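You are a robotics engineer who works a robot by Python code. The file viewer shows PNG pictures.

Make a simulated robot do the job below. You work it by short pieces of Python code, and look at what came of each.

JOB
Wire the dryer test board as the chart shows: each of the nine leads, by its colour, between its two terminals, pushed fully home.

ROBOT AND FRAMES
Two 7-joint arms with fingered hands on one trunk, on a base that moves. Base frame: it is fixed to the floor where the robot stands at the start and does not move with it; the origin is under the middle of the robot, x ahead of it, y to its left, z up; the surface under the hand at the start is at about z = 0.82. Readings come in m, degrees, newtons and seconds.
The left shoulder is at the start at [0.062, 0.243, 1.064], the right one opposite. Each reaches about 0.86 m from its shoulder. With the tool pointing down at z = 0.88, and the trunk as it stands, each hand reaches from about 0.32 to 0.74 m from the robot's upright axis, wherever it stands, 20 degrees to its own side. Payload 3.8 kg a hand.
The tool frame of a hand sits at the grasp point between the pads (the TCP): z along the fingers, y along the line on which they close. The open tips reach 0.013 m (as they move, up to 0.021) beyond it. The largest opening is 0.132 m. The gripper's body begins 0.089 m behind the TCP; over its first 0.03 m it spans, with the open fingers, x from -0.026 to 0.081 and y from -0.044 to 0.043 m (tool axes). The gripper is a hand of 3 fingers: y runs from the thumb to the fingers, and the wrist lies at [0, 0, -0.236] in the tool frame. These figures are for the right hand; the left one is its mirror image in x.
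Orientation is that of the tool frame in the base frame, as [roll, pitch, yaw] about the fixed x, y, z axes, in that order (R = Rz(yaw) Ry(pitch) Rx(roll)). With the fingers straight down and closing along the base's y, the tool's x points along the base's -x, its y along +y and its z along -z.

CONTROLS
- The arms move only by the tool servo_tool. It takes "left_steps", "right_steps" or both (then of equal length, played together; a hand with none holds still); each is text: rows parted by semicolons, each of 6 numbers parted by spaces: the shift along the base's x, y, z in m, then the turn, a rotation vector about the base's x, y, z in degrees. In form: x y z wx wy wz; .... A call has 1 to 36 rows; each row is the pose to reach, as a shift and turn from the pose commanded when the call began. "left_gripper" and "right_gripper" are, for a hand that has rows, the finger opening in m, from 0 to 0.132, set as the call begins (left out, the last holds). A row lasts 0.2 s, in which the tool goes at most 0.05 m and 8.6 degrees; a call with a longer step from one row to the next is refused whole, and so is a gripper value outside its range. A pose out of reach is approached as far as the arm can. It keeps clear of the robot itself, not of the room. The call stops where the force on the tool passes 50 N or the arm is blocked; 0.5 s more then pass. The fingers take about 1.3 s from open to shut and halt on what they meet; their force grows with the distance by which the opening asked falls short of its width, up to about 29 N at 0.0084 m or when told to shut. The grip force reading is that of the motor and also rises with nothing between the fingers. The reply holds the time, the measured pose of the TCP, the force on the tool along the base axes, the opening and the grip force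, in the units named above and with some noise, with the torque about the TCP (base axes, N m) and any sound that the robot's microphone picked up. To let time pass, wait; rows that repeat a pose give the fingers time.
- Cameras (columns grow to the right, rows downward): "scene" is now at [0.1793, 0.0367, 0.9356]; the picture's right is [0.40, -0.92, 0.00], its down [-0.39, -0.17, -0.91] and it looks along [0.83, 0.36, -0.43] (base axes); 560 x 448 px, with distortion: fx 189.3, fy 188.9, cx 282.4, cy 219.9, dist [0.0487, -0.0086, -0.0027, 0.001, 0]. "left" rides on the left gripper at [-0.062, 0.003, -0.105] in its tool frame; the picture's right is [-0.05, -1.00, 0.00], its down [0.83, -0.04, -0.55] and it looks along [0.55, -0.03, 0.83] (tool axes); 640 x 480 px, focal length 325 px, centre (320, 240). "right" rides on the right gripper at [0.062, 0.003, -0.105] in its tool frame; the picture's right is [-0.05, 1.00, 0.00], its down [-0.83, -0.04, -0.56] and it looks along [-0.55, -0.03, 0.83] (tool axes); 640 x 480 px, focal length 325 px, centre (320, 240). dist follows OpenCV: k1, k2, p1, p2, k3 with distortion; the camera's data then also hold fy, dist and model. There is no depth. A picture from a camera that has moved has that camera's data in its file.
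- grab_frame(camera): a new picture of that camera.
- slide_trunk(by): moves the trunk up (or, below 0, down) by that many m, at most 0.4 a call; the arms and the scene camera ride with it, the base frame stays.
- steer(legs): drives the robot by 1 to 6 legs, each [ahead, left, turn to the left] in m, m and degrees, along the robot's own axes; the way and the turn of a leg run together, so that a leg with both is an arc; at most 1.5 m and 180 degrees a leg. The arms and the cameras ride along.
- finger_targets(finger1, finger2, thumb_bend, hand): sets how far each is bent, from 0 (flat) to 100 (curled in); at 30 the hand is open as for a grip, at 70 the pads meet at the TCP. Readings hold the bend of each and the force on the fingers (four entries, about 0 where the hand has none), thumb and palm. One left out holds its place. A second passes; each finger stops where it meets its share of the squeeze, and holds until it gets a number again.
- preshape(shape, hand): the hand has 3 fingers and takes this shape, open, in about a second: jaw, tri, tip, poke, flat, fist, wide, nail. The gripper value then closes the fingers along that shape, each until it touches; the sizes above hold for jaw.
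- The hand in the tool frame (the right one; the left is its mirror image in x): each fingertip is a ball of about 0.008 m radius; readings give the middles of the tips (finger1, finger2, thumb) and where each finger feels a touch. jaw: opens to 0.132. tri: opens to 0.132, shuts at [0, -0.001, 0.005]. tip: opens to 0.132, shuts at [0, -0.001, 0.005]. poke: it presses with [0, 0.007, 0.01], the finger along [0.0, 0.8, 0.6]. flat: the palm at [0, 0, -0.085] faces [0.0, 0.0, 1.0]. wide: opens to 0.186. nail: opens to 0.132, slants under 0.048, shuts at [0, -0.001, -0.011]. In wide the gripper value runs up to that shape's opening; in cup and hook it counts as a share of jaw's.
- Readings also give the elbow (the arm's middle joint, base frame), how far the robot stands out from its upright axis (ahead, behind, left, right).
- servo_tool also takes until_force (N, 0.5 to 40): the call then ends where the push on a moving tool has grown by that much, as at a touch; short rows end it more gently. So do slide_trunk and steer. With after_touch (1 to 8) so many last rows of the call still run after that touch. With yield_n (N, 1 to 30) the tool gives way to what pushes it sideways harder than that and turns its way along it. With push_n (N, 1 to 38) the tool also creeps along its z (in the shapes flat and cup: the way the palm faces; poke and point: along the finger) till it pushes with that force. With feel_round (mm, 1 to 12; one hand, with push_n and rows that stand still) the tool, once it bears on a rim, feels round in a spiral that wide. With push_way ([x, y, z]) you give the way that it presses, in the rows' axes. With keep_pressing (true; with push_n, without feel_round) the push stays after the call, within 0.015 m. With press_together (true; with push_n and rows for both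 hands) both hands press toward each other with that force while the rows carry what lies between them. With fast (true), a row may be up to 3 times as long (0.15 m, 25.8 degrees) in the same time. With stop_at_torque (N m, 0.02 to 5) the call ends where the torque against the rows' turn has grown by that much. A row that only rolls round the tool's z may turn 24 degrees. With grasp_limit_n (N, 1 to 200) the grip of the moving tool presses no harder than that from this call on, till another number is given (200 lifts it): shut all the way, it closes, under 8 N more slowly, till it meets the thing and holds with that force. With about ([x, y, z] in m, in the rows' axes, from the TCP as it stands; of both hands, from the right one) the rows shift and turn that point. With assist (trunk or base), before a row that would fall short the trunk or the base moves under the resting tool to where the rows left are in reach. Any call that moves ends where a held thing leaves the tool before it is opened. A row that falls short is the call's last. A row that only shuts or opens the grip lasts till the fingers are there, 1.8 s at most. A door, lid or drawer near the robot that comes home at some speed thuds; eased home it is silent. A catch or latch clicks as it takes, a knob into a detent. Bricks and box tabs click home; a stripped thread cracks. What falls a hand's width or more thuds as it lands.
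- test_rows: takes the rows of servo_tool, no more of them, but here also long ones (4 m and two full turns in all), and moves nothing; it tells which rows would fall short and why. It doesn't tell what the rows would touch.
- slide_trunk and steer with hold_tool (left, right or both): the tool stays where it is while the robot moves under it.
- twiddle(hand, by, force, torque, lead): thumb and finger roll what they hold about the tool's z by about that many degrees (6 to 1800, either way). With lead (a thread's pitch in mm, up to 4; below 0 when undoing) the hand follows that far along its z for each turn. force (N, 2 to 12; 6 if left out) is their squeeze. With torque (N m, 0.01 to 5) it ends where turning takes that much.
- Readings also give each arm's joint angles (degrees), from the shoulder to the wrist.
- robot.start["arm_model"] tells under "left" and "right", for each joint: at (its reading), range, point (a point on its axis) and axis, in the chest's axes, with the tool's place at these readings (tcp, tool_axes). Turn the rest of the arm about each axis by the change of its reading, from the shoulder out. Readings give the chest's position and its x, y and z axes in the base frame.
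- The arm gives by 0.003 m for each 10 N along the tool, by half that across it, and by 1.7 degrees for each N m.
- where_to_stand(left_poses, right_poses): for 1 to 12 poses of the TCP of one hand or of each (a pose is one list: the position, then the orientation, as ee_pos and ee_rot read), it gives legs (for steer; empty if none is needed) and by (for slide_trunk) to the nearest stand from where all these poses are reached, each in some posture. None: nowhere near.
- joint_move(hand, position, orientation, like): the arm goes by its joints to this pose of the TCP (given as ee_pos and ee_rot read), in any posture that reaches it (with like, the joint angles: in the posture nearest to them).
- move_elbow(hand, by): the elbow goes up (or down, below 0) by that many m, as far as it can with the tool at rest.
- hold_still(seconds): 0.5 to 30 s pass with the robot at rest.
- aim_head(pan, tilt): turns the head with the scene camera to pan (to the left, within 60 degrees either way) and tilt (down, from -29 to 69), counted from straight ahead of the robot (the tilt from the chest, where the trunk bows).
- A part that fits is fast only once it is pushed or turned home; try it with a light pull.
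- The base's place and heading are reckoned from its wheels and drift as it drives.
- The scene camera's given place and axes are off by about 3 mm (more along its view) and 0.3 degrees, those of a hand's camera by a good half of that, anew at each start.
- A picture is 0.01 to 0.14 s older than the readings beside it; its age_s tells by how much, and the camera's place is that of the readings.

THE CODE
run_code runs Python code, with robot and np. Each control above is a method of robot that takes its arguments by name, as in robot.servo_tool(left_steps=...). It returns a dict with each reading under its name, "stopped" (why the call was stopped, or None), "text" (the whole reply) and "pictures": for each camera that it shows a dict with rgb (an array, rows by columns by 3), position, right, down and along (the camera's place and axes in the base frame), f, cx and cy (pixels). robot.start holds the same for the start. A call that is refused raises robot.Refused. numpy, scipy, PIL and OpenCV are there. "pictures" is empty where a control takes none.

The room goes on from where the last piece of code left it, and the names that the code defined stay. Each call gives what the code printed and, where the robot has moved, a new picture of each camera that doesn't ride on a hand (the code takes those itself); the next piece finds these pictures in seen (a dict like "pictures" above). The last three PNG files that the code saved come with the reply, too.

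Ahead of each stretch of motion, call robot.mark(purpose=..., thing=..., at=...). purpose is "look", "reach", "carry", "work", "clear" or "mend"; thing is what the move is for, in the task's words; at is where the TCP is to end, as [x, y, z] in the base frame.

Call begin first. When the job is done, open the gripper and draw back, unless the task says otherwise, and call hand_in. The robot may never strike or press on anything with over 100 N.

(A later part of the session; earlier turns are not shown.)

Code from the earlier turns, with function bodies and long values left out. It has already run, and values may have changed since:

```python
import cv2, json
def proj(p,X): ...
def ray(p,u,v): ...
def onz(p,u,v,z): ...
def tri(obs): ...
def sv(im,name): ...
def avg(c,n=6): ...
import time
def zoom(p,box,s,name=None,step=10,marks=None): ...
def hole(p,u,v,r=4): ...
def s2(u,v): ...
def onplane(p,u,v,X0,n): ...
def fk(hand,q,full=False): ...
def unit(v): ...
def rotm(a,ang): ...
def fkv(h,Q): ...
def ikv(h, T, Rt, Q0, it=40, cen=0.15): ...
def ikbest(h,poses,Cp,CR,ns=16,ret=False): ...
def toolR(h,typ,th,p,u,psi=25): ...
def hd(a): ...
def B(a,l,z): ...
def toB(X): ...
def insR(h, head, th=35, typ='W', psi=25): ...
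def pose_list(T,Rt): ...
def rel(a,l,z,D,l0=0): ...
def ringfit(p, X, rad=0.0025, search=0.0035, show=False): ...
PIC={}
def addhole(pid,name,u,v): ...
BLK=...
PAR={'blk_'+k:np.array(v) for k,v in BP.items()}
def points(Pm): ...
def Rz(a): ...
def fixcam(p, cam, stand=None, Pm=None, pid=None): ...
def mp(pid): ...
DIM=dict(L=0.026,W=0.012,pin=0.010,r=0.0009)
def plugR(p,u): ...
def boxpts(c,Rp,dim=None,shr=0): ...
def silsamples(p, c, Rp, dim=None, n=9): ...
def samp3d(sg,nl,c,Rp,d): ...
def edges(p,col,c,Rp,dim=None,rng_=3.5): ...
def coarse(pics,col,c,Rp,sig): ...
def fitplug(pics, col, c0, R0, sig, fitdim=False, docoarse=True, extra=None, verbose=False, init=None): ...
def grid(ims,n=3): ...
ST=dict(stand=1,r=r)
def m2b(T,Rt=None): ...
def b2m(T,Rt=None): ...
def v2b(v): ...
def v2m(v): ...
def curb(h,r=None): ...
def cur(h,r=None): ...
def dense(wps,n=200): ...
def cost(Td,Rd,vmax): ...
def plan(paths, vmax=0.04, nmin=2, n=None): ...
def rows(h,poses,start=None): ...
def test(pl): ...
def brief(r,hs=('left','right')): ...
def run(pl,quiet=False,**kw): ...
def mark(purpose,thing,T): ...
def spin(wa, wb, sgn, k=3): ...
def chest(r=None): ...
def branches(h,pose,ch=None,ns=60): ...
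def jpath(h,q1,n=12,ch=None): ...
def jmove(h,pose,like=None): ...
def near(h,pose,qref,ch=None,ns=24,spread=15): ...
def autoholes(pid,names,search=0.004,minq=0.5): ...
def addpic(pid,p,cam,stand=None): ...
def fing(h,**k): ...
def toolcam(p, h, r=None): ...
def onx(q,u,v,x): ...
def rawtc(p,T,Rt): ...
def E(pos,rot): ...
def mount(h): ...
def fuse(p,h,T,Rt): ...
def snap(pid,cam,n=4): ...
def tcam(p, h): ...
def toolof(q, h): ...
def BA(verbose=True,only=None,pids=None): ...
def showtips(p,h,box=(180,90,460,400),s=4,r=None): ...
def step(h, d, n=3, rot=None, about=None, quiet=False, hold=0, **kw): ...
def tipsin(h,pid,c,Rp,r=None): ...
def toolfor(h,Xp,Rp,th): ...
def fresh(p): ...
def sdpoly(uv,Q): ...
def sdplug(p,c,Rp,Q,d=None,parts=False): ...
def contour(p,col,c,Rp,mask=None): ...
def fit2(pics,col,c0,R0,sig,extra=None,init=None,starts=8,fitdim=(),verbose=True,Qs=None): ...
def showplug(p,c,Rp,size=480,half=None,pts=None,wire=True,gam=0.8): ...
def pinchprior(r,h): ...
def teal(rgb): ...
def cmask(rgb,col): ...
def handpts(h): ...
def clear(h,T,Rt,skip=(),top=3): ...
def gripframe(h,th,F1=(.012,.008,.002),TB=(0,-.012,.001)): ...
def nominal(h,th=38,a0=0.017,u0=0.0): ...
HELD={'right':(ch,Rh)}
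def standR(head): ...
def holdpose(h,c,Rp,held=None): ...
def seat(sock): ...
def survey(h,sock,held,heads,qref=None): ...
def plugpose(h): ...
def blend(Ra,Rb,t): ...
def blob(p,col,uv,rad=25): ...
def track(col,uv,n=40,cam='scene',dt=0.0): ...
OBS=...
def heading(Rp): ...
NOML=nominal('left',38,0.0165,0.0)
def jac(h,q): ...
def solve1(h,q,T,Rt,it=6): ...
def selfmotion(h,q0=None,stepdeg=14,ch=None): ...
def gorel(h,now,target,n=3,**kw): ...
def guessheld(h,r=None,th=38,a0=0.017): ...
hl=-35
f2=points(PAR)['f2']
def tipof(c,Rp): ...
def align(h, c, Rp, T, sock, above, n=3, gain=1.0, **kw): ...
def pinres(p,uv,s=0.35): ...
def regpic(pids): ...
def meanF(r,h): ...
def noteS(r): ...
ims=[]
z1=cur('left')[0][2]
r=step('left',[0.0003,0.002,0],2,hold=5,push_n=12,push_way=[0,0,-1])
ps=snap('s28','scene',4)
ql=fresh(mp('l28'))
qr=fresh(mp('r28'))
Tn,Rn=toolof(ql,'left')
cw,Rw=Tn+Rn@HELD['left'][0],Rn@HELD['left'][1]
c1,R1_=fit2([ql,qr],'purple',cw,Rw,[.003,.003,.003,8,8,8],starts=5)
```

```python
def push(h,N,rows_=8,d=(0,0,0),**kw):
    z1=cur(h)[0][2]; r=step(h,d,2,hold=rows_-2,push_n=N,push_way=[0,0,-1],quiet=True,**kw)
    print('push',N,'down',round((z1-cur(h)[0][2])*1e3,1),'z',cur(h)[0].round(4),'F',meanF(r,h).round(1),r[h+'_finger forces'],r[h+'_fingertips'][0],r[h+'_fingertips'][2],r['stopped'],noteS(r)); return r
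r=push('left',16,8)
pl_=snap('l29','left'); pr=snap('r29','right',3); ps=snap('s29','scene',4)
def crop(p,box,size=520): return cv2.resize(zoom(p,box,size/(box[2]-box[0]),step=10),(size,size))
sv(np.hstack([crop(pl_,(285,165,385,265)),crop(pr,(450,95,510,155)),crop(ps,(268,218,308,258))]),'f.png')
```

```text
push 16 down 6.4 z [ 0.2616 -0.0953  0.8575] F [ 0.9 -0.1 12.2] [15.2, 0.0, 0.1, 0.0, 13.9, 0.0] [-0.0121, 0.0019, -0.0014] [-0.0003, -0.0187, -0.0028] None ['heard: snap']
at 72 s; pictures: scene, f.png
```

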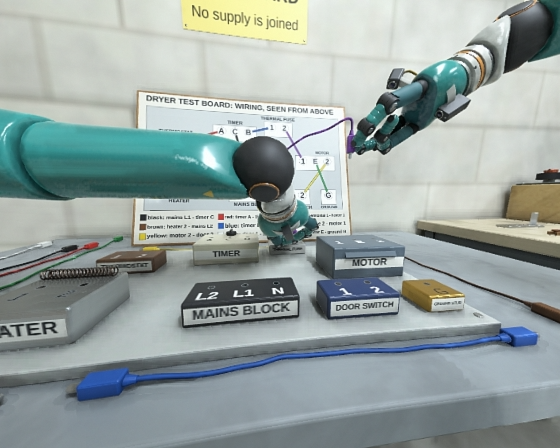

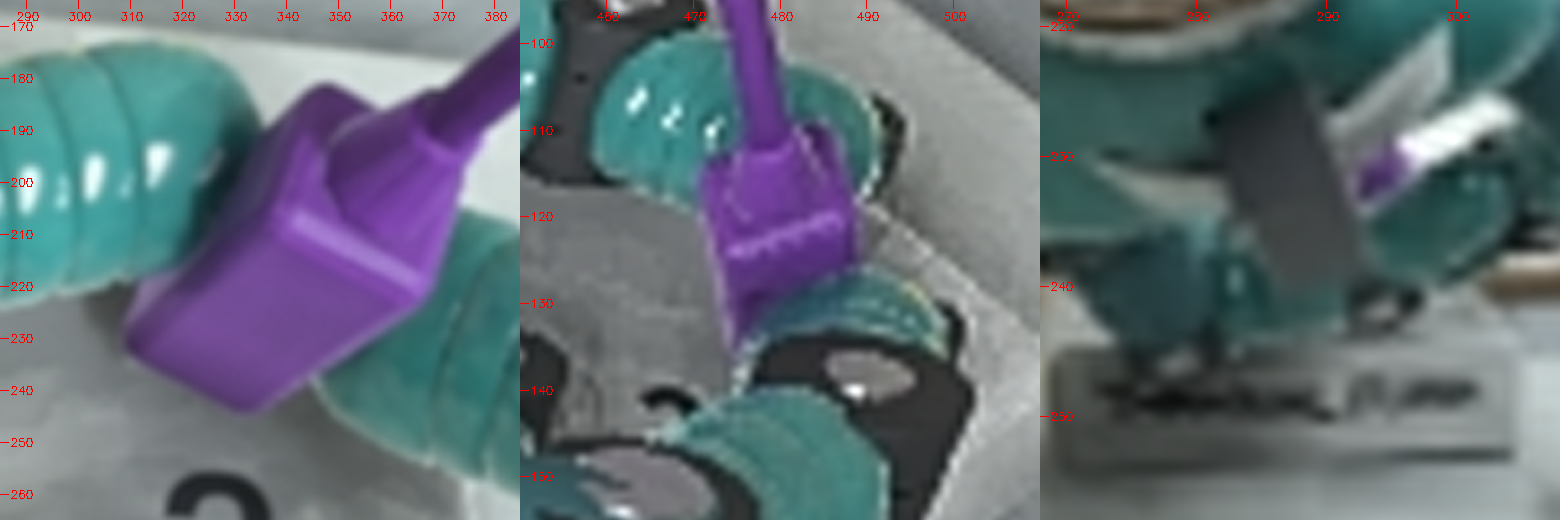

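```python
z1=cur('left')[0][2]
for k in range(4):
    r=step('left',[0,0,0.004],2,hold=2,quiet=True); F=meanF(r,'left'); print(round((cur('left')[0][2]-z1)*1e3,1),F.round(1),r['left_finger forces'],noteS(r))
    if F[2]<-2: break
pl_=snap('l30','left',2); pr=snap('r30','right',2)
sv(np.hstack([crop(pl_,(285,165,385,265)),crop(pr,(450,95,510,155))]),'f.png')
```

```text
0.4 [ 0.5 -0.  10.7] [14.1, 0.1, 0.0, 0.0, 13.2, 0.0] []
0.4 [ 0.2 -0.6  4.8] [12.2, 0.1, 0.0, 0.0, 12.8, 0.0] []
1.2 [-0.1 -1.3  0.4] [11.1, 0.0, 0.0, 0.0, 12.1, 0.0] []
4.6 [-1.4 -1.6 -2.8] [9.9, 0.0, 0.0, 0.0, 11.2, 0.0] []
at 76 s; pictures: scene, f.png
```

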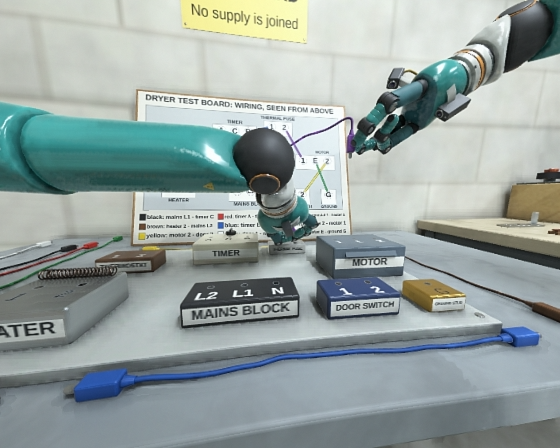

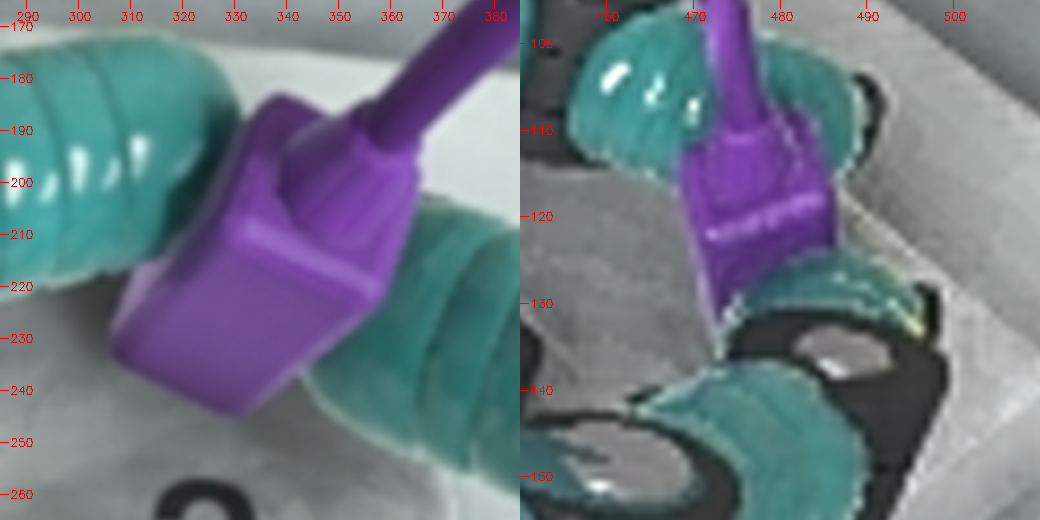

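```python
mark('clear','purple lead, plug in fuse 2',[0.13,0.0,0.96])
r=fing('left',finger1=64,thumb_bend=56)
Tl,Rl_=cur('left'); u=-hd(hl)
wl=[(Tl+u*0.022+[0,0,0.018],Rl_),(Tl+u*0.06+[0,0,0.06],Rl_),holdpose('left',[0.15,-0.035,0.96],standR(-65),NOML)]
hr=70
pr=snap('r31','right',2); ch,Rh=fit2([tcam(fresh(pr),'right')],'purple',*HELD['right'],[.002,.002,.002,6,10,6]); HELD['right']=(ch,Rh)
wr=[holdpose('right',seat('m1')+[0,0,0.034],standR(hr))]
pl=plan({'left':wl,'right':wr},vmax=0.02); tx=test(pl); print(len(pl['left']),tx[:100]); print([clear('left',*p_,top=1)[0] for p_ in pl['left']])
if 'short' not in tx:
    mark('carry','purple lead, to motor 1',holdpose('right',seat('m1'),standR(hr))[0])
    run(pl); time.sleep(1.5)
    pl_=snap('l32','left'); pr=snap('r32','right'); ps=snap('s32','scene',3)
    sv(np.hstack([cv2.resize(pl_['rgb'],(800,600)),cv2.resize(pr['rgb'],(800,600))]),'r.png')
```

```text
t 77.3 stopped: None {}
  left map [ 0.2609 -0.0943  0.8659] z [ 0.77 -0.29 -0.57] F [-0.8 -0.  -0.3] gap 0.0295 grip 0.1 bend [64.0, 100.0, 57.0] ff [0.0, 0.1, 0.0, 0.0, 0.1, 0.1]
     tips [[-0.0125, 0.0186, 0.0046], [0.0122, -0.0218, -0.0438], [0.0008, -0.0239, -0.0001]] q [99.8, 32.9, -72.7, 103.4, -156.5, 74.0, 11.0] {}
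purple shift [-0.9  0.  -0.7] turn [ 2.5  0.7 -1.7] sd [1.5 0.7 1. ] [1.7 1.3 0.8] n [(68, 178)] rms 0.36 {}
13 every row is in reach
left fingertips at the last pose, as now bent (base frame): [[0.557, 0.237, 0.
[('fuse/th', 9), ('timer/f1p', 15), ('timer/f2m', 18), ('timer/f2m', 25), ('timer/f2m', 38), ('timer/f2m', 51), ('timer/f1m', 63), ('timer/f1m', 72), ('timer/f1', 79), ('timer/f1m', 82), ('timer/f1m', 84), ('timer/f1m', 84), ('timer/f1m', 84)]
t 80.3 stopped: None {"left joints allow a turn about the tool's z of": [210.0, -240.0], "right joints allow a turn about the tool's z of": [130.0, -250.0]}
  >> left joints allow a turn about the tool's z of: [210.0, -240.0]
  >> right joints allow a turn about the tool's z of: [130.0, -250.0]
  left map [ 0.1476 -0.0308  0.9592] z [ 0.37 -0.7  -0.61] F [ 0.3 -0.   0.4] gap 0.0289 grip 0.0 bend [64.0, 100.0, 58.0] ff [0.0, 0.1, 0.0, 0.0, 0.0, 0.0]
     tips [[-0.0125, 0.0186, 0.0046], [0.0122, -0.0218, -0.0438], [0.0008, -0.0239, -0.0001]] q [100.4, 64.3, -60.7, 126.5, -111.1, 48.1, -29.3] {}
  right map [ 0.1493 -0.1591  0.9258] z [ 0.18  0.79 -0.58] F [0.2 1.2 0.2] gap 0.0081 grip 11.9 bend [71.0, 100.0, 67.0] ff [12.2, 0.0, 0.0, 0.0, 11.8, 0.0]
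     tips [[0.0111, 0.0079, 0.002], [-0.0123, -0.0214, -0.0432], [-0.0007, -0.0122, 0.0013]] q [109.0, 95.5, -90.4, 116.2, 147.7, -35.1, 55.4] {'right_touch': [[0.0085, 0.0034, 0.0037], None, [0.0041, -0.0081, 0.0026]]}
   off target mm [ 1.   0.3 -0.6] deg 0.28
   off target mm [-0.5 -0.5  0.4] deg 0.28
at 80 s; pictures: scene, r.png
```

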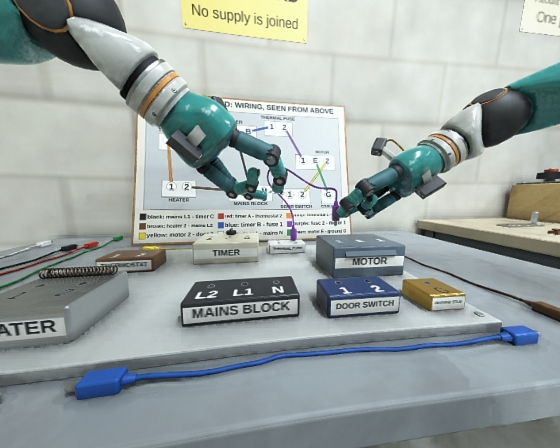

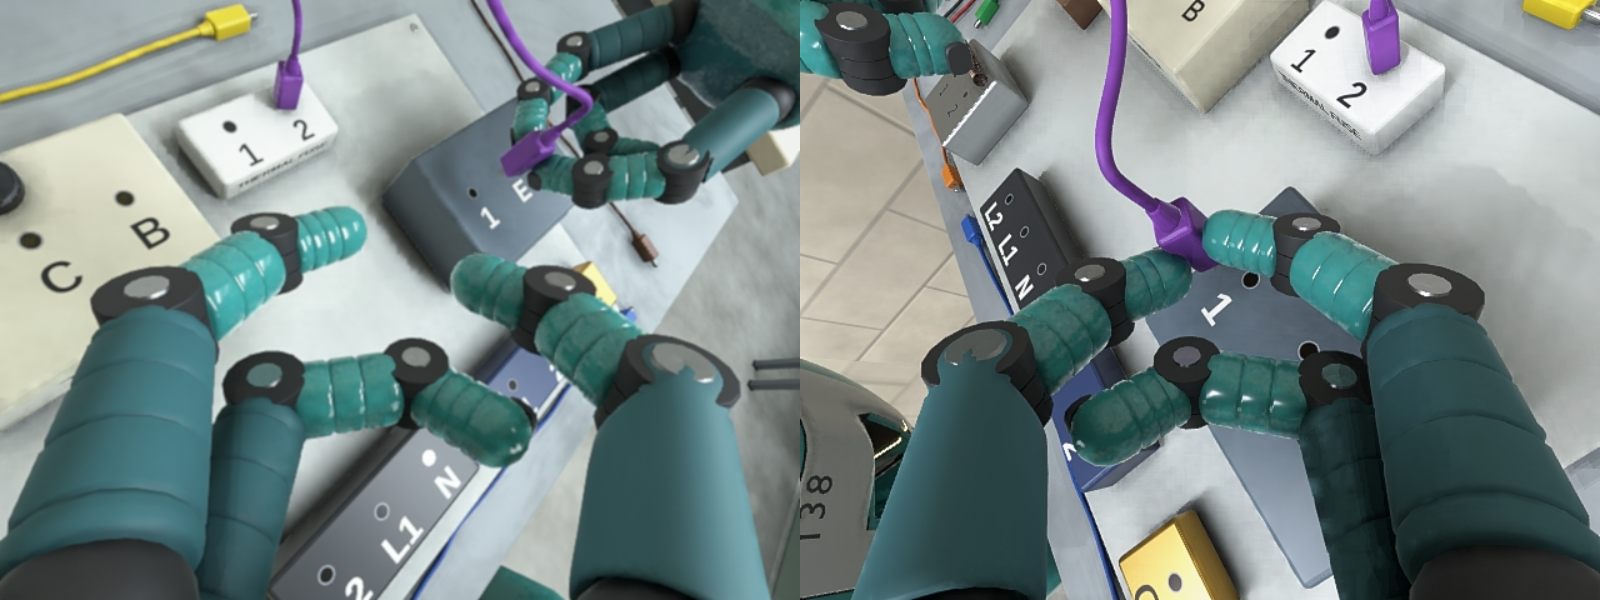

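```python
USED={'f2':'purple'}
def autoholes(pid,names=None,search=0.0035,minq=0.55,quiet=True):
    p=mp(pid); pts=points(PAR); out=[]; t=teal(p['rgb']); H,W=t.shape
    OBS[:]=[o for o in OBS if o[0]!=pid or o[1].startswith(('sc','c'))]
    for n in names or [n for b in BLK.values() for n in b if n not in USED]:
        uv=proj(p,pts[n])
        if not(10<uv[0]<W-10 and 10<uv[1]<H-10) or t[int(uv[1]),int(uv[0])]>0: continue
        w,q=ringfit(p,pts[n],search=search)
        if q>minq: out.append((n,w,onz(p,*w,pts[n][2])-pts[n],q))
    if not out: print(pid,'no holes'); return []
    med=np.median([o[2] for o in out],0); keep=[o for o in out if np.linalg.norm(o[2]-med)<0.0013 or len(out)<=2]
    for n,w,d,q in keep: OBS.append((pid,n,w[0],w[1],0.3))
    print(pid,'holes',[(n,round(q,2)) for n,w,d,q in keep],'shift mm',(med[:2]*1e3).round(1)); return keep
def reg(*pids):
    got=[pid for pid in pids if autoholes(pid)]
    if got: regpic(got)
    return [fresh(mp(pid)) for pid in pids]
ql,qr,qs=reg('l32','r32','s32')
cI,RI=fit2([ql,qr],'purple',seat('f2'),standR(-35),[.002,.002,.003,20,5,5]); print('installed: tip-hole mm',((tipof(cI,RI)-f2)*1e3).round(1),RI[:,0].round(3))
Tn,Rn=toolof(qr,'right'); cw,Rw=Tn+Rn@HELD['right'][0],Rn@HELD['right'][1]; m1=points(PAR)['m1']
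c1,R1_=fit2([ql,qr,qs],'purple',cw,Rw,[.003,.003,.003,8,8,8],starts=5); print('held: tip-hole mm',((tipof(c1,R1_)-m1)*1e3).round(1),R1_[:,0].round(3))
sv(grid([showplug(ql,cI,RI,450),showplug(qr,cI,RI,450),showplug(qs,cI,RI,450),showplug(ql,c1,R1_,450,half=45,pts=[m1]),showplug(qr,c1,R1_,450,half=56,pts=[m1]),showplug(qs,c1,R1_,450,pts=[m1])]),'f.png')
```

```text
l32 holes [('d1', 0.87), ('m1', 0.9), ('f1', 0.63), ('L1', 0.84), ('L2', 0.87), ('tB', 0.59), ('tC', 0.58)] shift mm [-0.4  0.5]
r32 holes [('mE', 0.57), ('m1', 0.71), ('N', 0.71), ('L1', 0.73), ('L2', 0.81)] shift mm [-0.1  0.9]
s32 holes [('G', 0.78), ('d2', 0.77), ('d1', 0.79), ('N', 0.6), ('L1', 0.75), ('L2', 0.59), ('h2', 0.73), ('s2', 0.57)] shift mm [-0.6  0.3]
purple shift [-1.4 -0.8 -0.5] turn [-8.6 -0.1  3.1] sd [0.2 0.1 0.1] [0.8 0.3 0.6] n [(96, 148), (129, 129)] rms 0.44 {}
installed: tip-hole mm [ 0.2 -0.7 -8.6] [-0.029 -0.046 -0.999]
purple shift [ 1.4 -0.5 -1.1] turn [ 0.7 -0.8  0.3] sd [0.1 0.1 0.1] [1.1 0.5 0.4] n [(78, 139), (84, 191), (27, 45)] rms 0.48 {}
held: tip-hole mm [-1.   0.  22.9] [ 0.002 -0.019 -1.   ]
at 80 s; pictures: f.png
```

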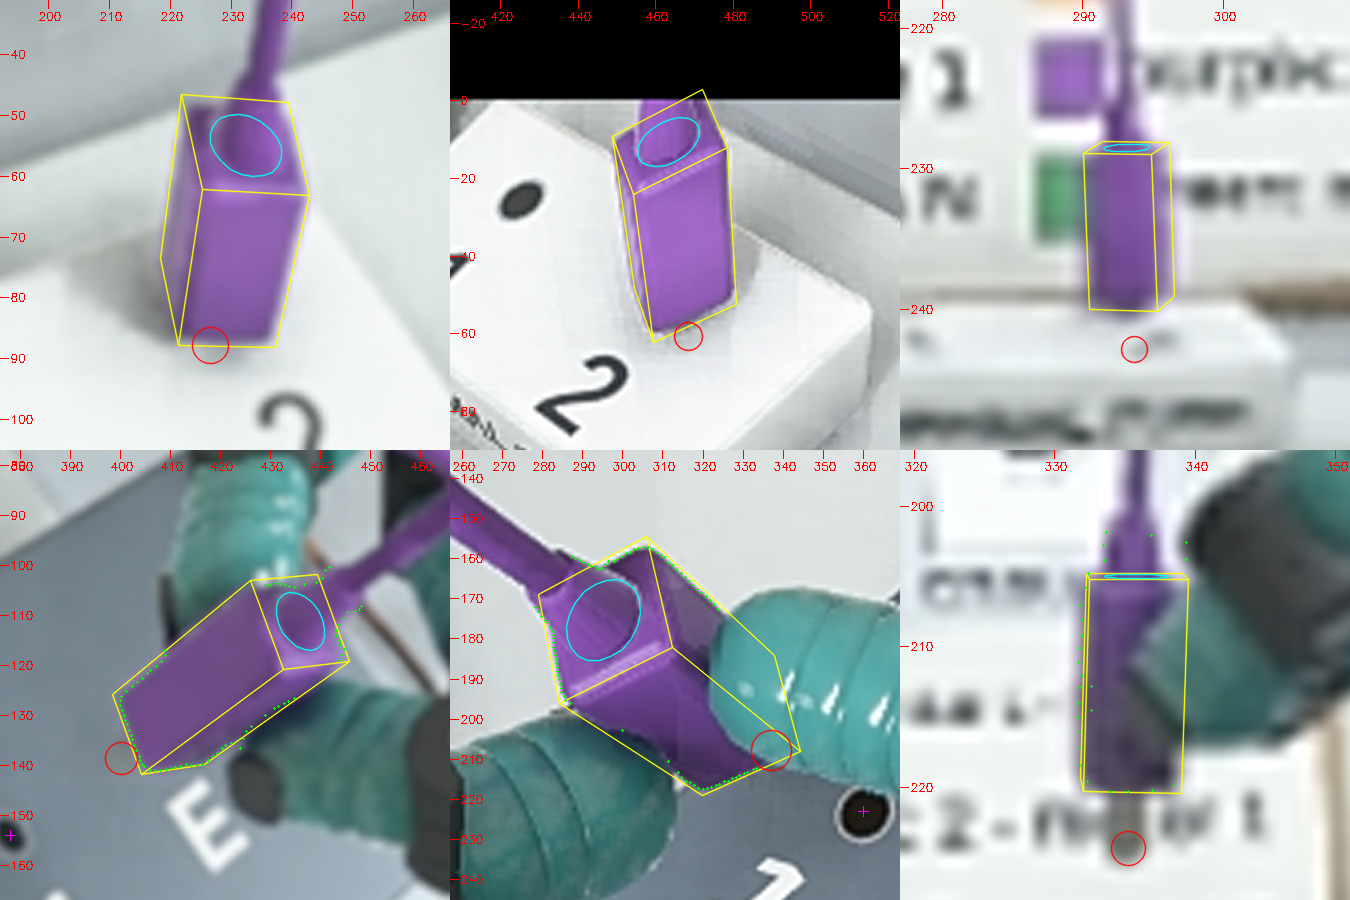

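```python
HELD['right']=(Rn.T@(c1-Tn),Rn.T@R1_)
mark('work','purple lead, into motor 1',holdpose('right',seat('m1'),standR(hr))[0])
align('right',c1,R1_,Tn,'m1',0.003,4,quiet=True)
z0=cur('right')[0][2]
r=step('right',[0,0,-0.012],8,until_force=3.0,quiet=True); print('went down mm',(z0-cur('right')[0][2])*1e3,r['stopped'][:20] if r['stopped'] else None,meanF(r,'right'))
def look(tag,h,col,sock,cams=('left','right','scene'),size=450,sig=(.003,.003,.003,8,8,8),n=3,show=True):
    for c_ in cams: snap(c_[0]+tag,c_,n)
    qs_=reg(*[c_[0]+tag for c_ in cams]); Tn,Rn=toolof(qs_[cams.index(h)],h); cw,Rw=Tn+Rn@HELD[h][0],Rn@HELD[h][1]; X=points(PAR)[sock]
    c1,R1_=fit2(qs_,col,cw,Rw,sig,starts=5); print('  tip-hole mm',((tipof(c1,R1_)-X)*1e3).round(1),'axis',R1_[:,0].round(3))
    if show: sv(np.hstack([showplug(q,c1,R1_,size,half=56 if c_==h else None,pts=[X]) for q,c_ in zip(qs_,cams)]),'f.png')
    return c1,R1_,Tn,Rn
c1,R1_,Tn,Rn=look('33','right','purple','m1')
```

```text
align mm [  1.   -0.  -19.9] tilt [ 1.1  0.1 -0. ]
went down mm 5.000000000000004 stopped in row 6 (ri [-0.75701904 -0.52623395 -0.6       ]
l33 holes [('d1', 0.87), ('f1', 0.62), ('L1', 0.83), ('L2', 0.87), ('tB', 0.59), ('tC', 0.57)] shift mm [-0.4  0.5]
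r33 holes [('d2', 0.73), ('mE', 0.57), ('N', 0.75), ('L1', 0.83), ('L2', 0.79), ('h2', 0.82), ('h1', 0.84)] shift mm [ 0.2 -0.1]
s33 holes [('G', 0.78), ('d2', 0.82), ('d1', 0.87), ('N', 0.62), ('L1', 0.74), ('L2', 0.6), ('h2', 0.74), ('s2', 0.59)] shift mm [-0.6  0.3]
purple shift [ 0.3 -0.2 -0.3] turn [ 2.2 -2.8 -0.2] sd [0.2 0.1 0.1] [1.2 0.6 0.5] n [(55, 94), (94, 196), (25, 43)] rms 0.56 {}
  tip-hole mm [ 0.4 -0.5 -3. ] axis [-0.019 -0.04  -0.999]
at 83 s; pictures: scene, f.png
```

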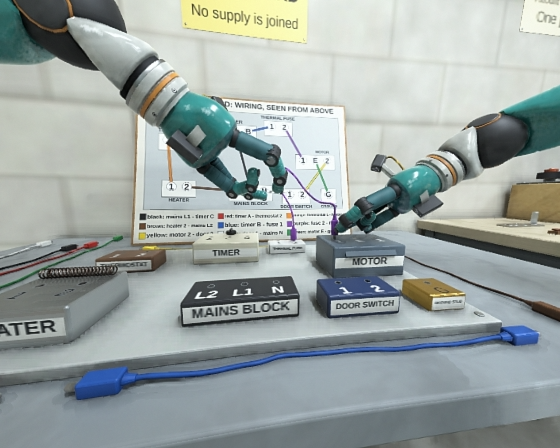

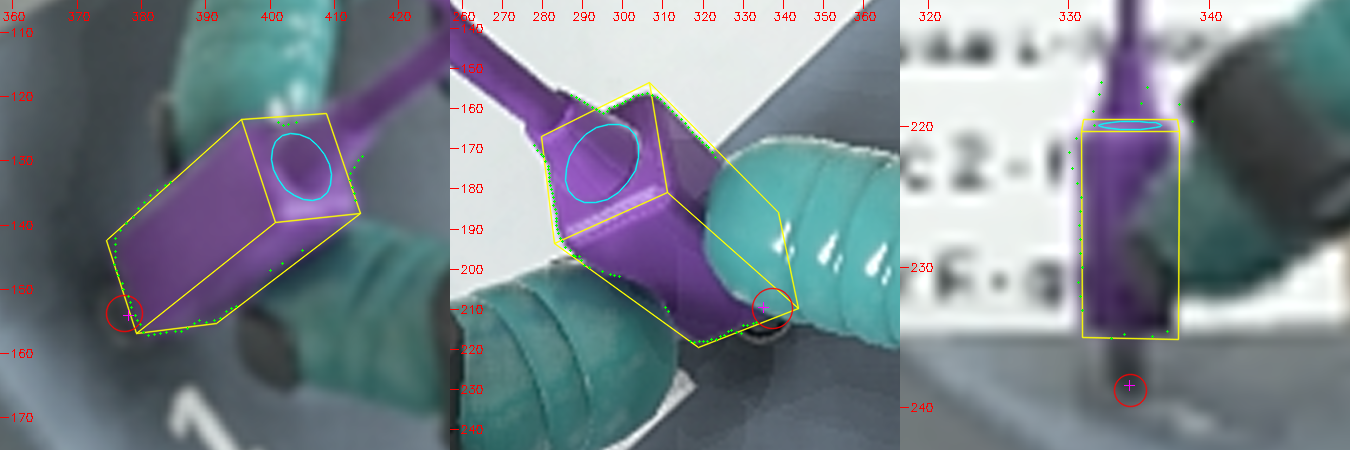

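```python
r=push('right',16,10,d=(-0.0005,-0.0016,0))
c1,R1_,Tn,Rn=look('34','right','purple','m1',sig=(.005,.003,.003,8,10,8))
```

```text
push 16 down 11.1 z [ 0.1536 -0.1639  0.8884] F [-0.8 -4.4 10.9] [13.6, 7.1, 0.1, 0.0, 15.2, 0.0] [0.0115, 0.001, -0.0027] [-0.0004, -0.0145, 0.0026] None []
l34 holes [('d1', 0.86), ('f1', 0.63), ('L1', 0.83), ('L2', 0.87), ('tB', 0.6), ('tC', 0.58)] shift mm [0.3 0.3]
r34 holes [('N', 0.74), ('L1', 0.8), ('L2', 0.69), ('h2', 0.79), ('h1', 0.8)] shift mm [0.  0.3]
s34 holes [('d2', 0.81), ('d1', 0.84), ('L1', 0.7), ('L2', 0.58), ('h2', 0.72), ('h1', 0.67)] shift mm [-0.6 -0.1]
purple shift [-8.8 -5.1 -3.8] turn [-58.4   5.3   0.4] sd [0.3 0.1 0.1] [1.  1.7 0.4] n [(51, 63), (99, 148), (34, 42)] rms 0.74 {}
  tip-hole mm [-0.4  4.1 -4.4] axis [ 0.003  0.086 -0.996]
at 85 s; pictures: scene, f.png
```

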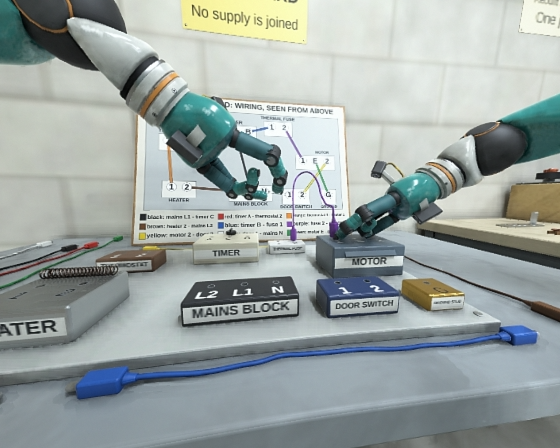

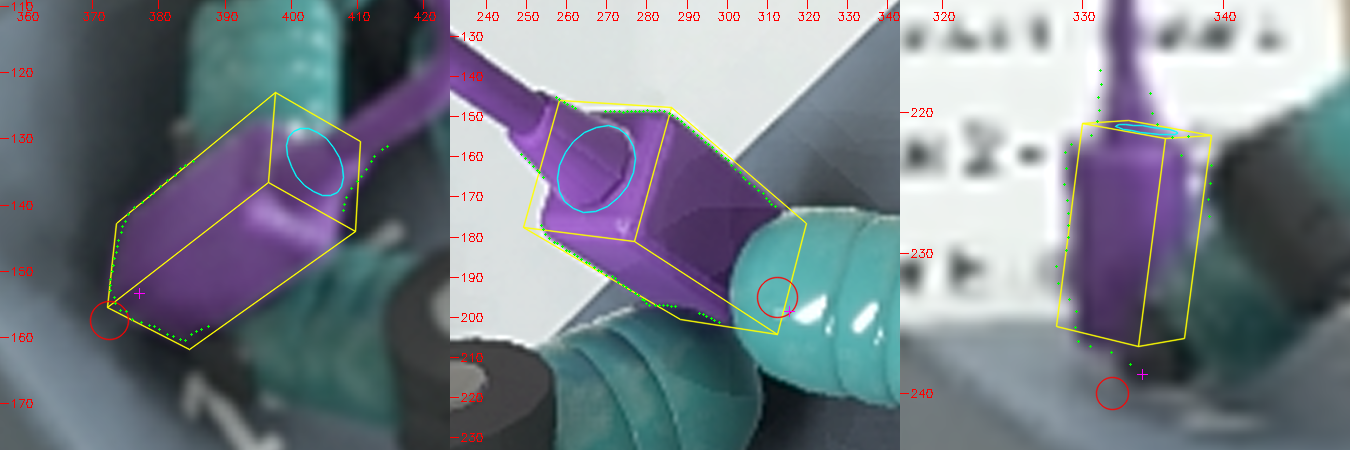

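```python
g=lambda p: dict(rgb=255*(np.asarray(p['rgb'])/255.)**0.6)
sv(np.hstack([crop(g(PIC['l34']['p']),(345,90,445,190)),crop(g(PIC['r34']['p']),(225,120,385,280)),crop(g(PIC['s34']['p']),(315,200,375,260))]),'f.png'); print(ST['r']['right_touch'],ST['r']['right_bend'])
```

```text
[[0.0069, -0.0022, 0.0064], [-0.0178, 0.0319, -0.0337], [0.0041, -0.0123, 0.0108]] [75.0, 100.0, 67.0]
at 85 s; pictures: f.png
```

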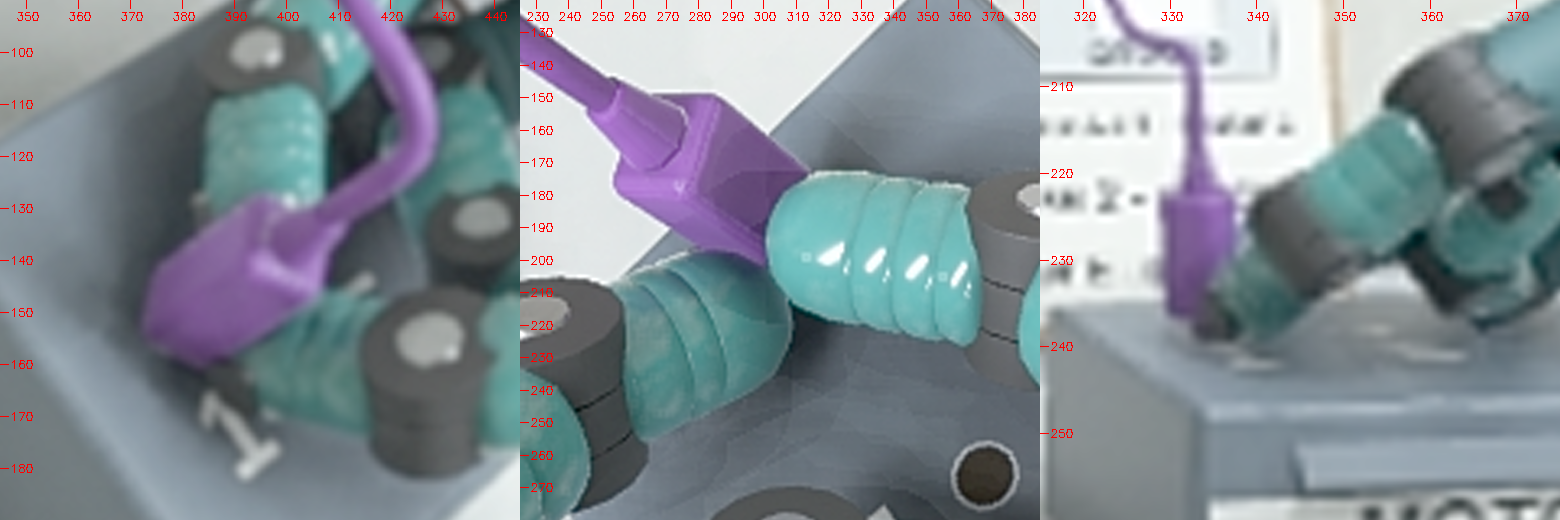

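```python
mark('mend','purple lead, plug in motor 1',cur('right')[0]+[0,0,0.015])
r=step('right',[0,-0.002,0.008],3,quiet=True); print(meanF(r,'right').round(1),r['right_finger forces'])
r=fing('right',finger1=64,thumb_bend=56); time.sleep(1)
ql,qr,qs=[snap(k+'35',c_,3) for k,c_ in(('l','left'),('r','right'),('s','scene'))]; ql,qr,qs=reg('l35','r35','s35')
c1,R1_=fit2([ql,qr,qs],'purple',seat('m1')+[0,0,0.005],standR(38),[.004,.004,.004,25,10,10],starts=8); print('tip-hole',((tipof(c1,R1_)-m1)*1e3).round(1),R1_[:,0].round(3),heading(R1_))
sv(np.hstack([showplug(ql,c1,R1_,500,half=45,pts=[m1]),showplug(qr,c1,R1_,500,half=70,pts=[m1]),showplug(qs,c1,R1_,500,half=25,pts=[m1])]),'f.png')
```

```text
[ 0.4 -1.9  1.4] [12.4, 1.3, 0.0, 0.0, 13.7, 0.0]
t 87.3 stopped: None {}
  right map [ 0.1507 -0.1625  0.8931] z [ 0.19  0.8  -0.56] F [-1.6 -0.3  7.5] gap 0.0351 grip 3.5 bend [63.0, 100.0, 42.0] ff [7.3, 0.0, 0.0, 0.0, 0.0, 0.1]
     tips [[0.0127, 0.02, 0.0029], [-0.0121, -0.0214, -0.0427], [0.0001, -0.0287, 0.0006]] q [101.9, 93.8, -88.6, 114.8, 151.0, -32.3, 47.9] {'right_touch': [[0.0076, 0.0258, 0.0092], None, None]}
l35 holes [('d1', 0.86), ('f1', 0.63), ('L1', 0.84), ('L2', 0.87), ('tB', 0.59), ('tC', 0.58)] shift mm [0.1 0.5]
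r35 holes [('d2', 0.74), ('mE', 0.56), ('N', 0.75), ('L1', 0.8), ('L2', 0.79), ('h2', 0.82), ('h1', 0.77)] shift mm [ 0.7 -1.3]
s35 holes [('d2', 0.83), ('d1', 0.83), ('L1', 0.77), ('L2', 0.61), ('h2', 0.73), ('h1', 0.73)] shift mm [-0.6  0. ]
purple shift [ 0.8 -1.  -0.2] turn [-0.2 -1.1  3.3] sd [0.1 0.1 0.1] [0.8 0.3 0.5] n [(80, 130), (164, 258), (24, 43)] rms 0.48 {}
tip-hole [-0.  -0.4 -5.8] [ 0.021 -0.058 -0.998] 38.11894415901951
at 87 s; pictures: scene, f.png
```

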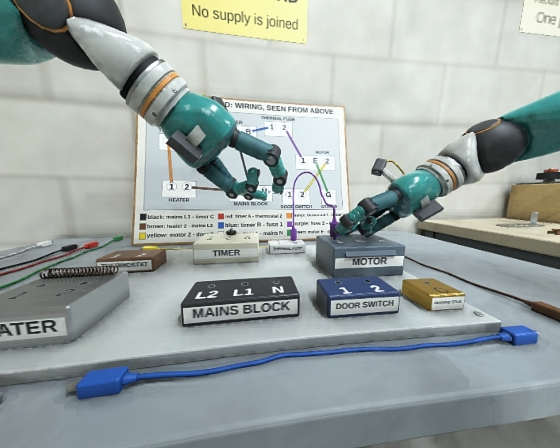

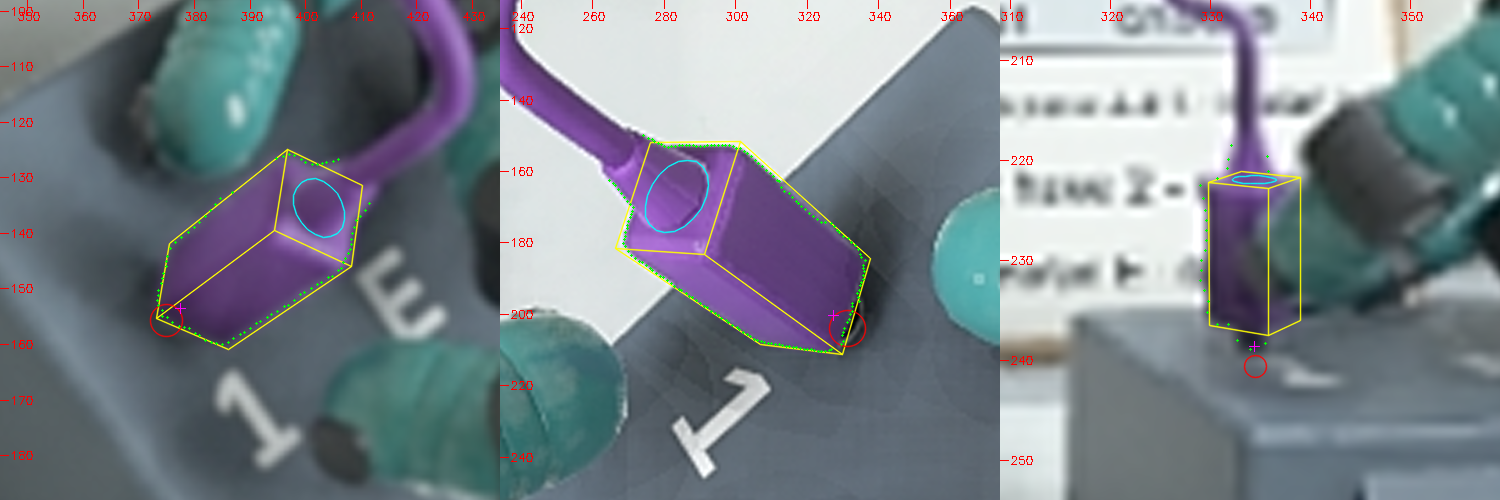

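```python
def nominal(h,th=38,a0=0.017,u0=0.0):
    pin,G=gripframe(h,th,(.012,.006,.002),(0,-.0143,-.0015)); return pin+G[:,0]*(a0-DIM['L']/2)-G[:,2]*u0,G
NOM={h:nominal(h,38,0.0195) for h in('left','right')}
def yawed(Rp,deg): return Rz(np.radians(deg))@Rp
tg=holdpose('right',c1,yawed(R1_,12),NOM['right']); now=toolof(qr,'right')
print(clear('right',*tg),near('right',tg,ST['r']['right_joint angles']))
Tc,Rc=cur('right'); tgt=(Tc+tg[0]-now[0],tg[1]@now[1].T@Rc)
pl=plan({'right':[(Tc+[0,0,0.012],blend(Rc,tgt[1],0.3)),tgt]},n=6); tx=test(pl); print(tx[:200])
if 'short' not in tx:
    run(pl)
    snap('r36','right',3); snap('l36','left',3); ql,qr=reg('l36','r36')
    c1,R1_=fit2([ql,qr],'purple',c1,R1_,[.002,.002,.002,10,5,5],starts=3); print(tipsin('right','r36',c1,R1_))
    sv(np.hstack([showplug(ql,c1,R1_,500,half=45,pts=[m1]),showplug(qr,c1,R1_,500,half=70,pts=[m1])]),'f.png')
```

```text
[('motor/th', 12), ('motor/f2m', 13), ('motor/f2p', 13)] None
every row is in reach
right fingertips at the last pose, as now bent (base frame): [[0.576, 0.094, 0.899], [0.514, 0.101, 0.921], [0.543, 0.133, 0.904]]
t 89.5 stopped: None {"right joints allow a turn about the tool's z of": [0.0, -360.0]}
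  >> right joints allow a turn about the tool's z of: [0.0, -360.0]
  right map [ 0.1533 -0.1535  0.8982] z [ 0.63  0.47 -0.61] F [0.5 0.8 0. ] gap 0.0288 grip 0.1 bend [64.0, 100.0, 44.0] ff [0.0, 0.0, 0.0, 0.0, 0.1, 0.0]
     tips [[0.0124, 0.0182, 0.0052], [-0.0121, -0.0214, -0.0427], [-0.0001, -0.0236, -0.001]] q [98.8, 94.2, -79.8, 141.0, 40.7, -37.1, 172.5] {}
   off target mm [ 0.5 -0.  -2.9] deg 0.31
l36 holes [('d1', 0.85), ('f1', 0.63), ('L1', 0.84), ('L2', 0.87), ('tB', 0.59), ('tC', 0.58)] shift mm [0. 1.]
r36 holes [('d2', 0.62), ('mE', 0.56)] shift mm [-0.6  0.4]
purple shift [-0.7 -0.2 -0.3] turn [2.8 0.1 0.1] sd [0.2 0.1 0.1] [1.1 0.4 0.3] n [(53, 104), (132, 239)] rms 0.52 {}
[[  3.6  24.5  -4.4]
 [-20.2 -18.6  40.8]
 [ -4.7 -18.6   0.2]]
at 89 s; pictures: scene, f.png
```

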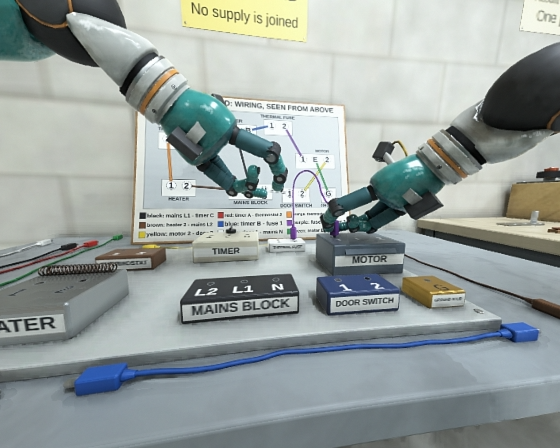

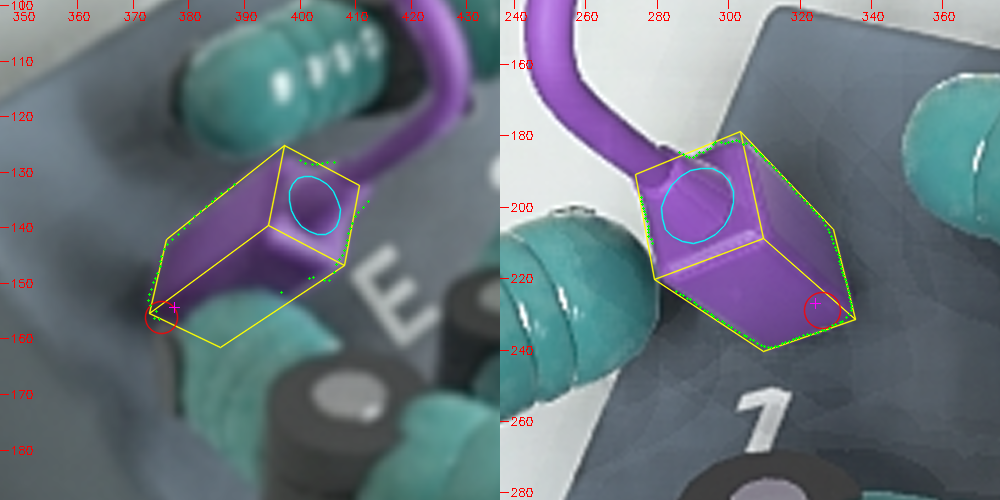

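```python
Tn,Rn=toolof(qr,'right'); pin_t=NOM['right'][0]-NOM['right'][1][:,0]*(0.0195-DIM['L']/2)
d=(c1-R1_[:,0]*0.0068)-(Tn+Rn@pin_t); print(d*1e3)
step('right',d,2,quiet=True)
r=fing('right',finger1=82,thumb_bend=63)
HELD['right']=NOM['right']
c1,R1_,Tn,Rn=look('37','right','purple','m1',sig=(.004,.004,.004,20,10,10)); print(tipsin('right','r37',c1,R1_))
```

```text
[-1.68592946  1.18466269  4.69219093]
t 92.1 stopped: None {}
  right map [ 0.1533 -0.1533  0.9014] z [ 0.63  0.48 -0.61] F [-2.   1.9  1.6] gap 0.008 grip 16.1 bend [73.0, 100.0, 63.0] ff [15.0, 0.1, 0.1, 0.0, 16.9, 0.0]
     tips [[0.0119, 0.0049, 0.0002], [-0.0121, -0.0214, -0.0427], [0.0002, -0.0141, -0.0017]] q [99.5, 94.7, -79.6, 141.4, 41.9, -37.1, 172.0] {'right_touch': [[0.0092, 0.0015, -0.0005], None, [0.0029, -0.0091, -0.0011]]}
l37 holes [('d1', 0.87), ('f1', 0.64), ('L1', 0.84), ('L2', 0.87), ('tB', 0.6), ('tC', 0.58)] shift mm [-0.2  0.5]
r37 holes [('d2', 0.65), ('L1', 0.64), ('s2', 0.84), ('s1', 0.86)] shift mm [ 0.6 -1. ]
s37 holes [('G', 0.72), ('d2', 0.85), ('d1', 0.76), ('N', 0.58), ('L1', 0.55), ('L2', 0.58), ('h2', 0.8)] shift mm [-0.6  0.3]
purple shift [1.2 0.2 0.9] turn [10.1  1.5  2. ] sd [0.2 0.2 0.1] [1.8 0.6 1.4] n [(39, 72), (60, 173), (14, 15)] rms 0.55 {}
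  tip-hole mm [ 0.4 -0.5 -5.5] axis [ 0.071 -0.055 -0.996]
[[ -8.9  10.6  -2.1]
 [-28.4 -23.   37.9]
 [ -8.5 -11.6   1.1]]
at 92 s; pictures: scene, f.png
```

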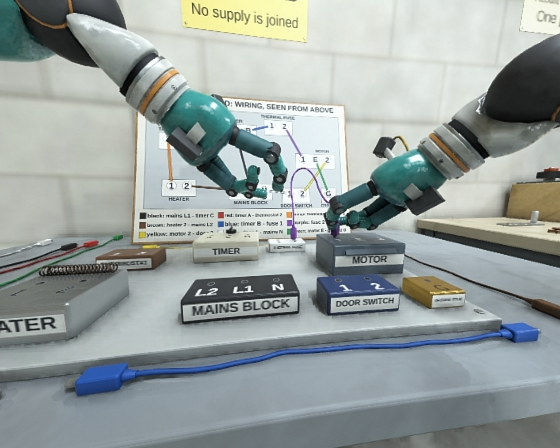

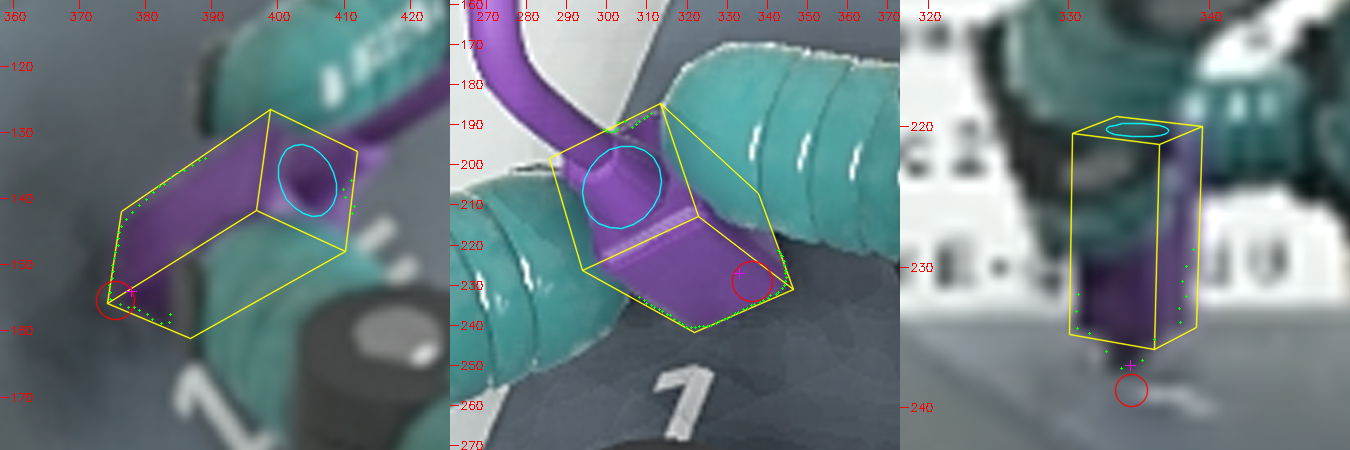

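```python
mark('work','purple lead, into motor 1',cur('right')[0]-[0,0,0.006])
r=push('right',17,9,d=(-0.0012,0.0012,0))
HELD['right']=(Rn.T@(c1-Tn),Rn.T@R1_)
c1,R1_,Tn,Rn=look('38','right','purple','m1',sig=(.004,.004,.004,15,10,10))
```

```text
push 17 down 5.9 z [ 0.1523 -0.1526  0.8955] F [ 1.5  0.4 13.3] [22.0, 0.0, 0.0, 0.0, 18.7, 0.1] [0.0116, 0.0035, -0.0007] [0.0008, -0.016, -0.0029] None ['heard: snap']
l38 holes [('d1', 0.87), ('f1', 0.63), ('L1', 0.83), ('L2', 0.87), ('tB', 0.59), ('tC', 0.58)] shift mm [-0.1  0.6]
r38 holes [('L1', 0.64), ('s2', 0.83)] shift mm [-0.6  1.3]
s38 holes [('G', 0.69), ('d2', 0.86), ('d1', 0.72), ('N', 0.59), ('h2', 0.79)] shift mm [-0.5  0.4]
purple shift [-4.1 -1.9  0.6] turn [-4.5  0.3 -0.3] sd [0.2 0.1 0.1] [1.7 0.5 0.9] n [(34, 65), (59, 144), (12, 12)] rms 0.47 {}
  tip-hole mm [ 0.4 -0.1 -9. ] axis [ 0.084 -0.049 -0.995]
at 94 s; pictures: scene, f.png
```

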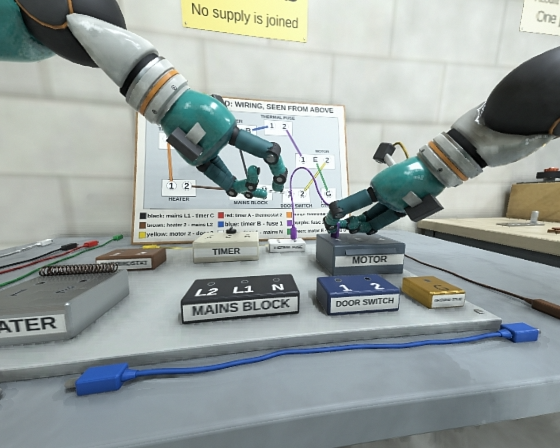

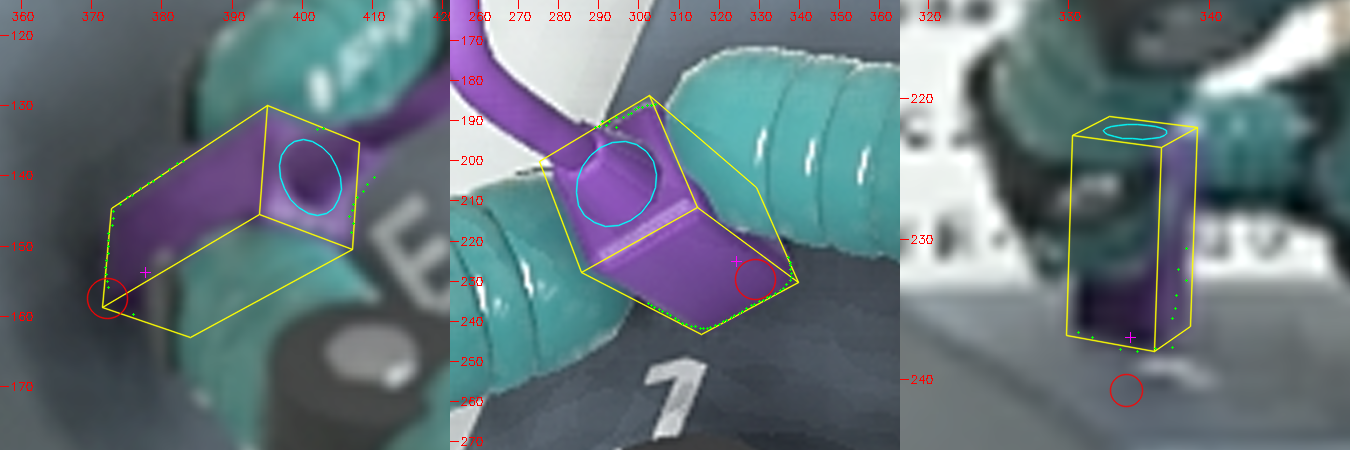

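```python
def pulltest(h,dz=0.019):
    F0=meanF(ST['r'],h)[2]; z1=cur(h)[0][2]
    r=step(h,[0,0,dz],8,until_force=float(np.clip(F0+3.5,3,25)),quiet=True)
    print('pull: from',round(F0,1),'rose',round((cur(h)[0][2]-z1)*1e3,1),'F',meanF(r,h).round(1),r[h+'_finger forces'],(r['stopped'] or '')[:40],[s[:30] for s in noteS(r)]); return r
r=pulltest('right')
```

```text
pull: from 13.3 rose 12.8 F [ 0.1 -0.2 -0.6] [17.5, 0.0, 0.0, 0.0, 17.5, 0.0]  ['heard: pop']
at 97 s; pictures: scene
```

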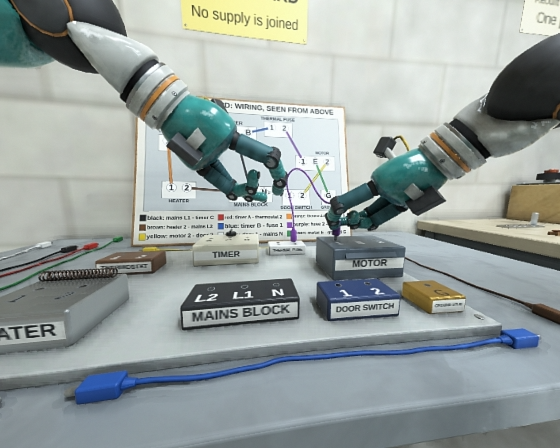

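```python
c1,R1_,Tn,Rn=look('39','right','purple','m1',sig=(.005,.004,.004,15,10,10)); print(tipsin('right','r39',c1,R1_))
```

```text
l39 holes [('d1', 0.86), ('m1', 0.78), ('f1', 0.63), ('L1', 0.83), ('L2', 0.87), ('tB', 0.59), ('tC', 0.57)] shift mm [0.4 0.3]
r39 holes [('d2', 0.65), ('d1', 0.67), ('L1', 0.66)] shift mm [-1.   1.2]
s39 holes [('G', 0.74), ('d2', 0.77), ('d1', 0.84), ('L1', 0.7)] shift mm [-0.7  0.5]
purple shift [0.1 1.6 1.1] turn [-7.2 -0.5 -4.3] sd [0.2 0.2 0.1] [1.7 0.6 1. ] n [(45, 84), (51, 155), (12, 12)] rms 0.41 {}
  tip-hole mm [-1.  -1.6  0.1] axis [ 0.015 -0.006 -1.   ]
[[ -8.8  10.4  -1.7]
 [-26.2 -31.1  33.6]
 [ -8.1 -13.    0.3]]
at 97 s; pictures: f.png
```

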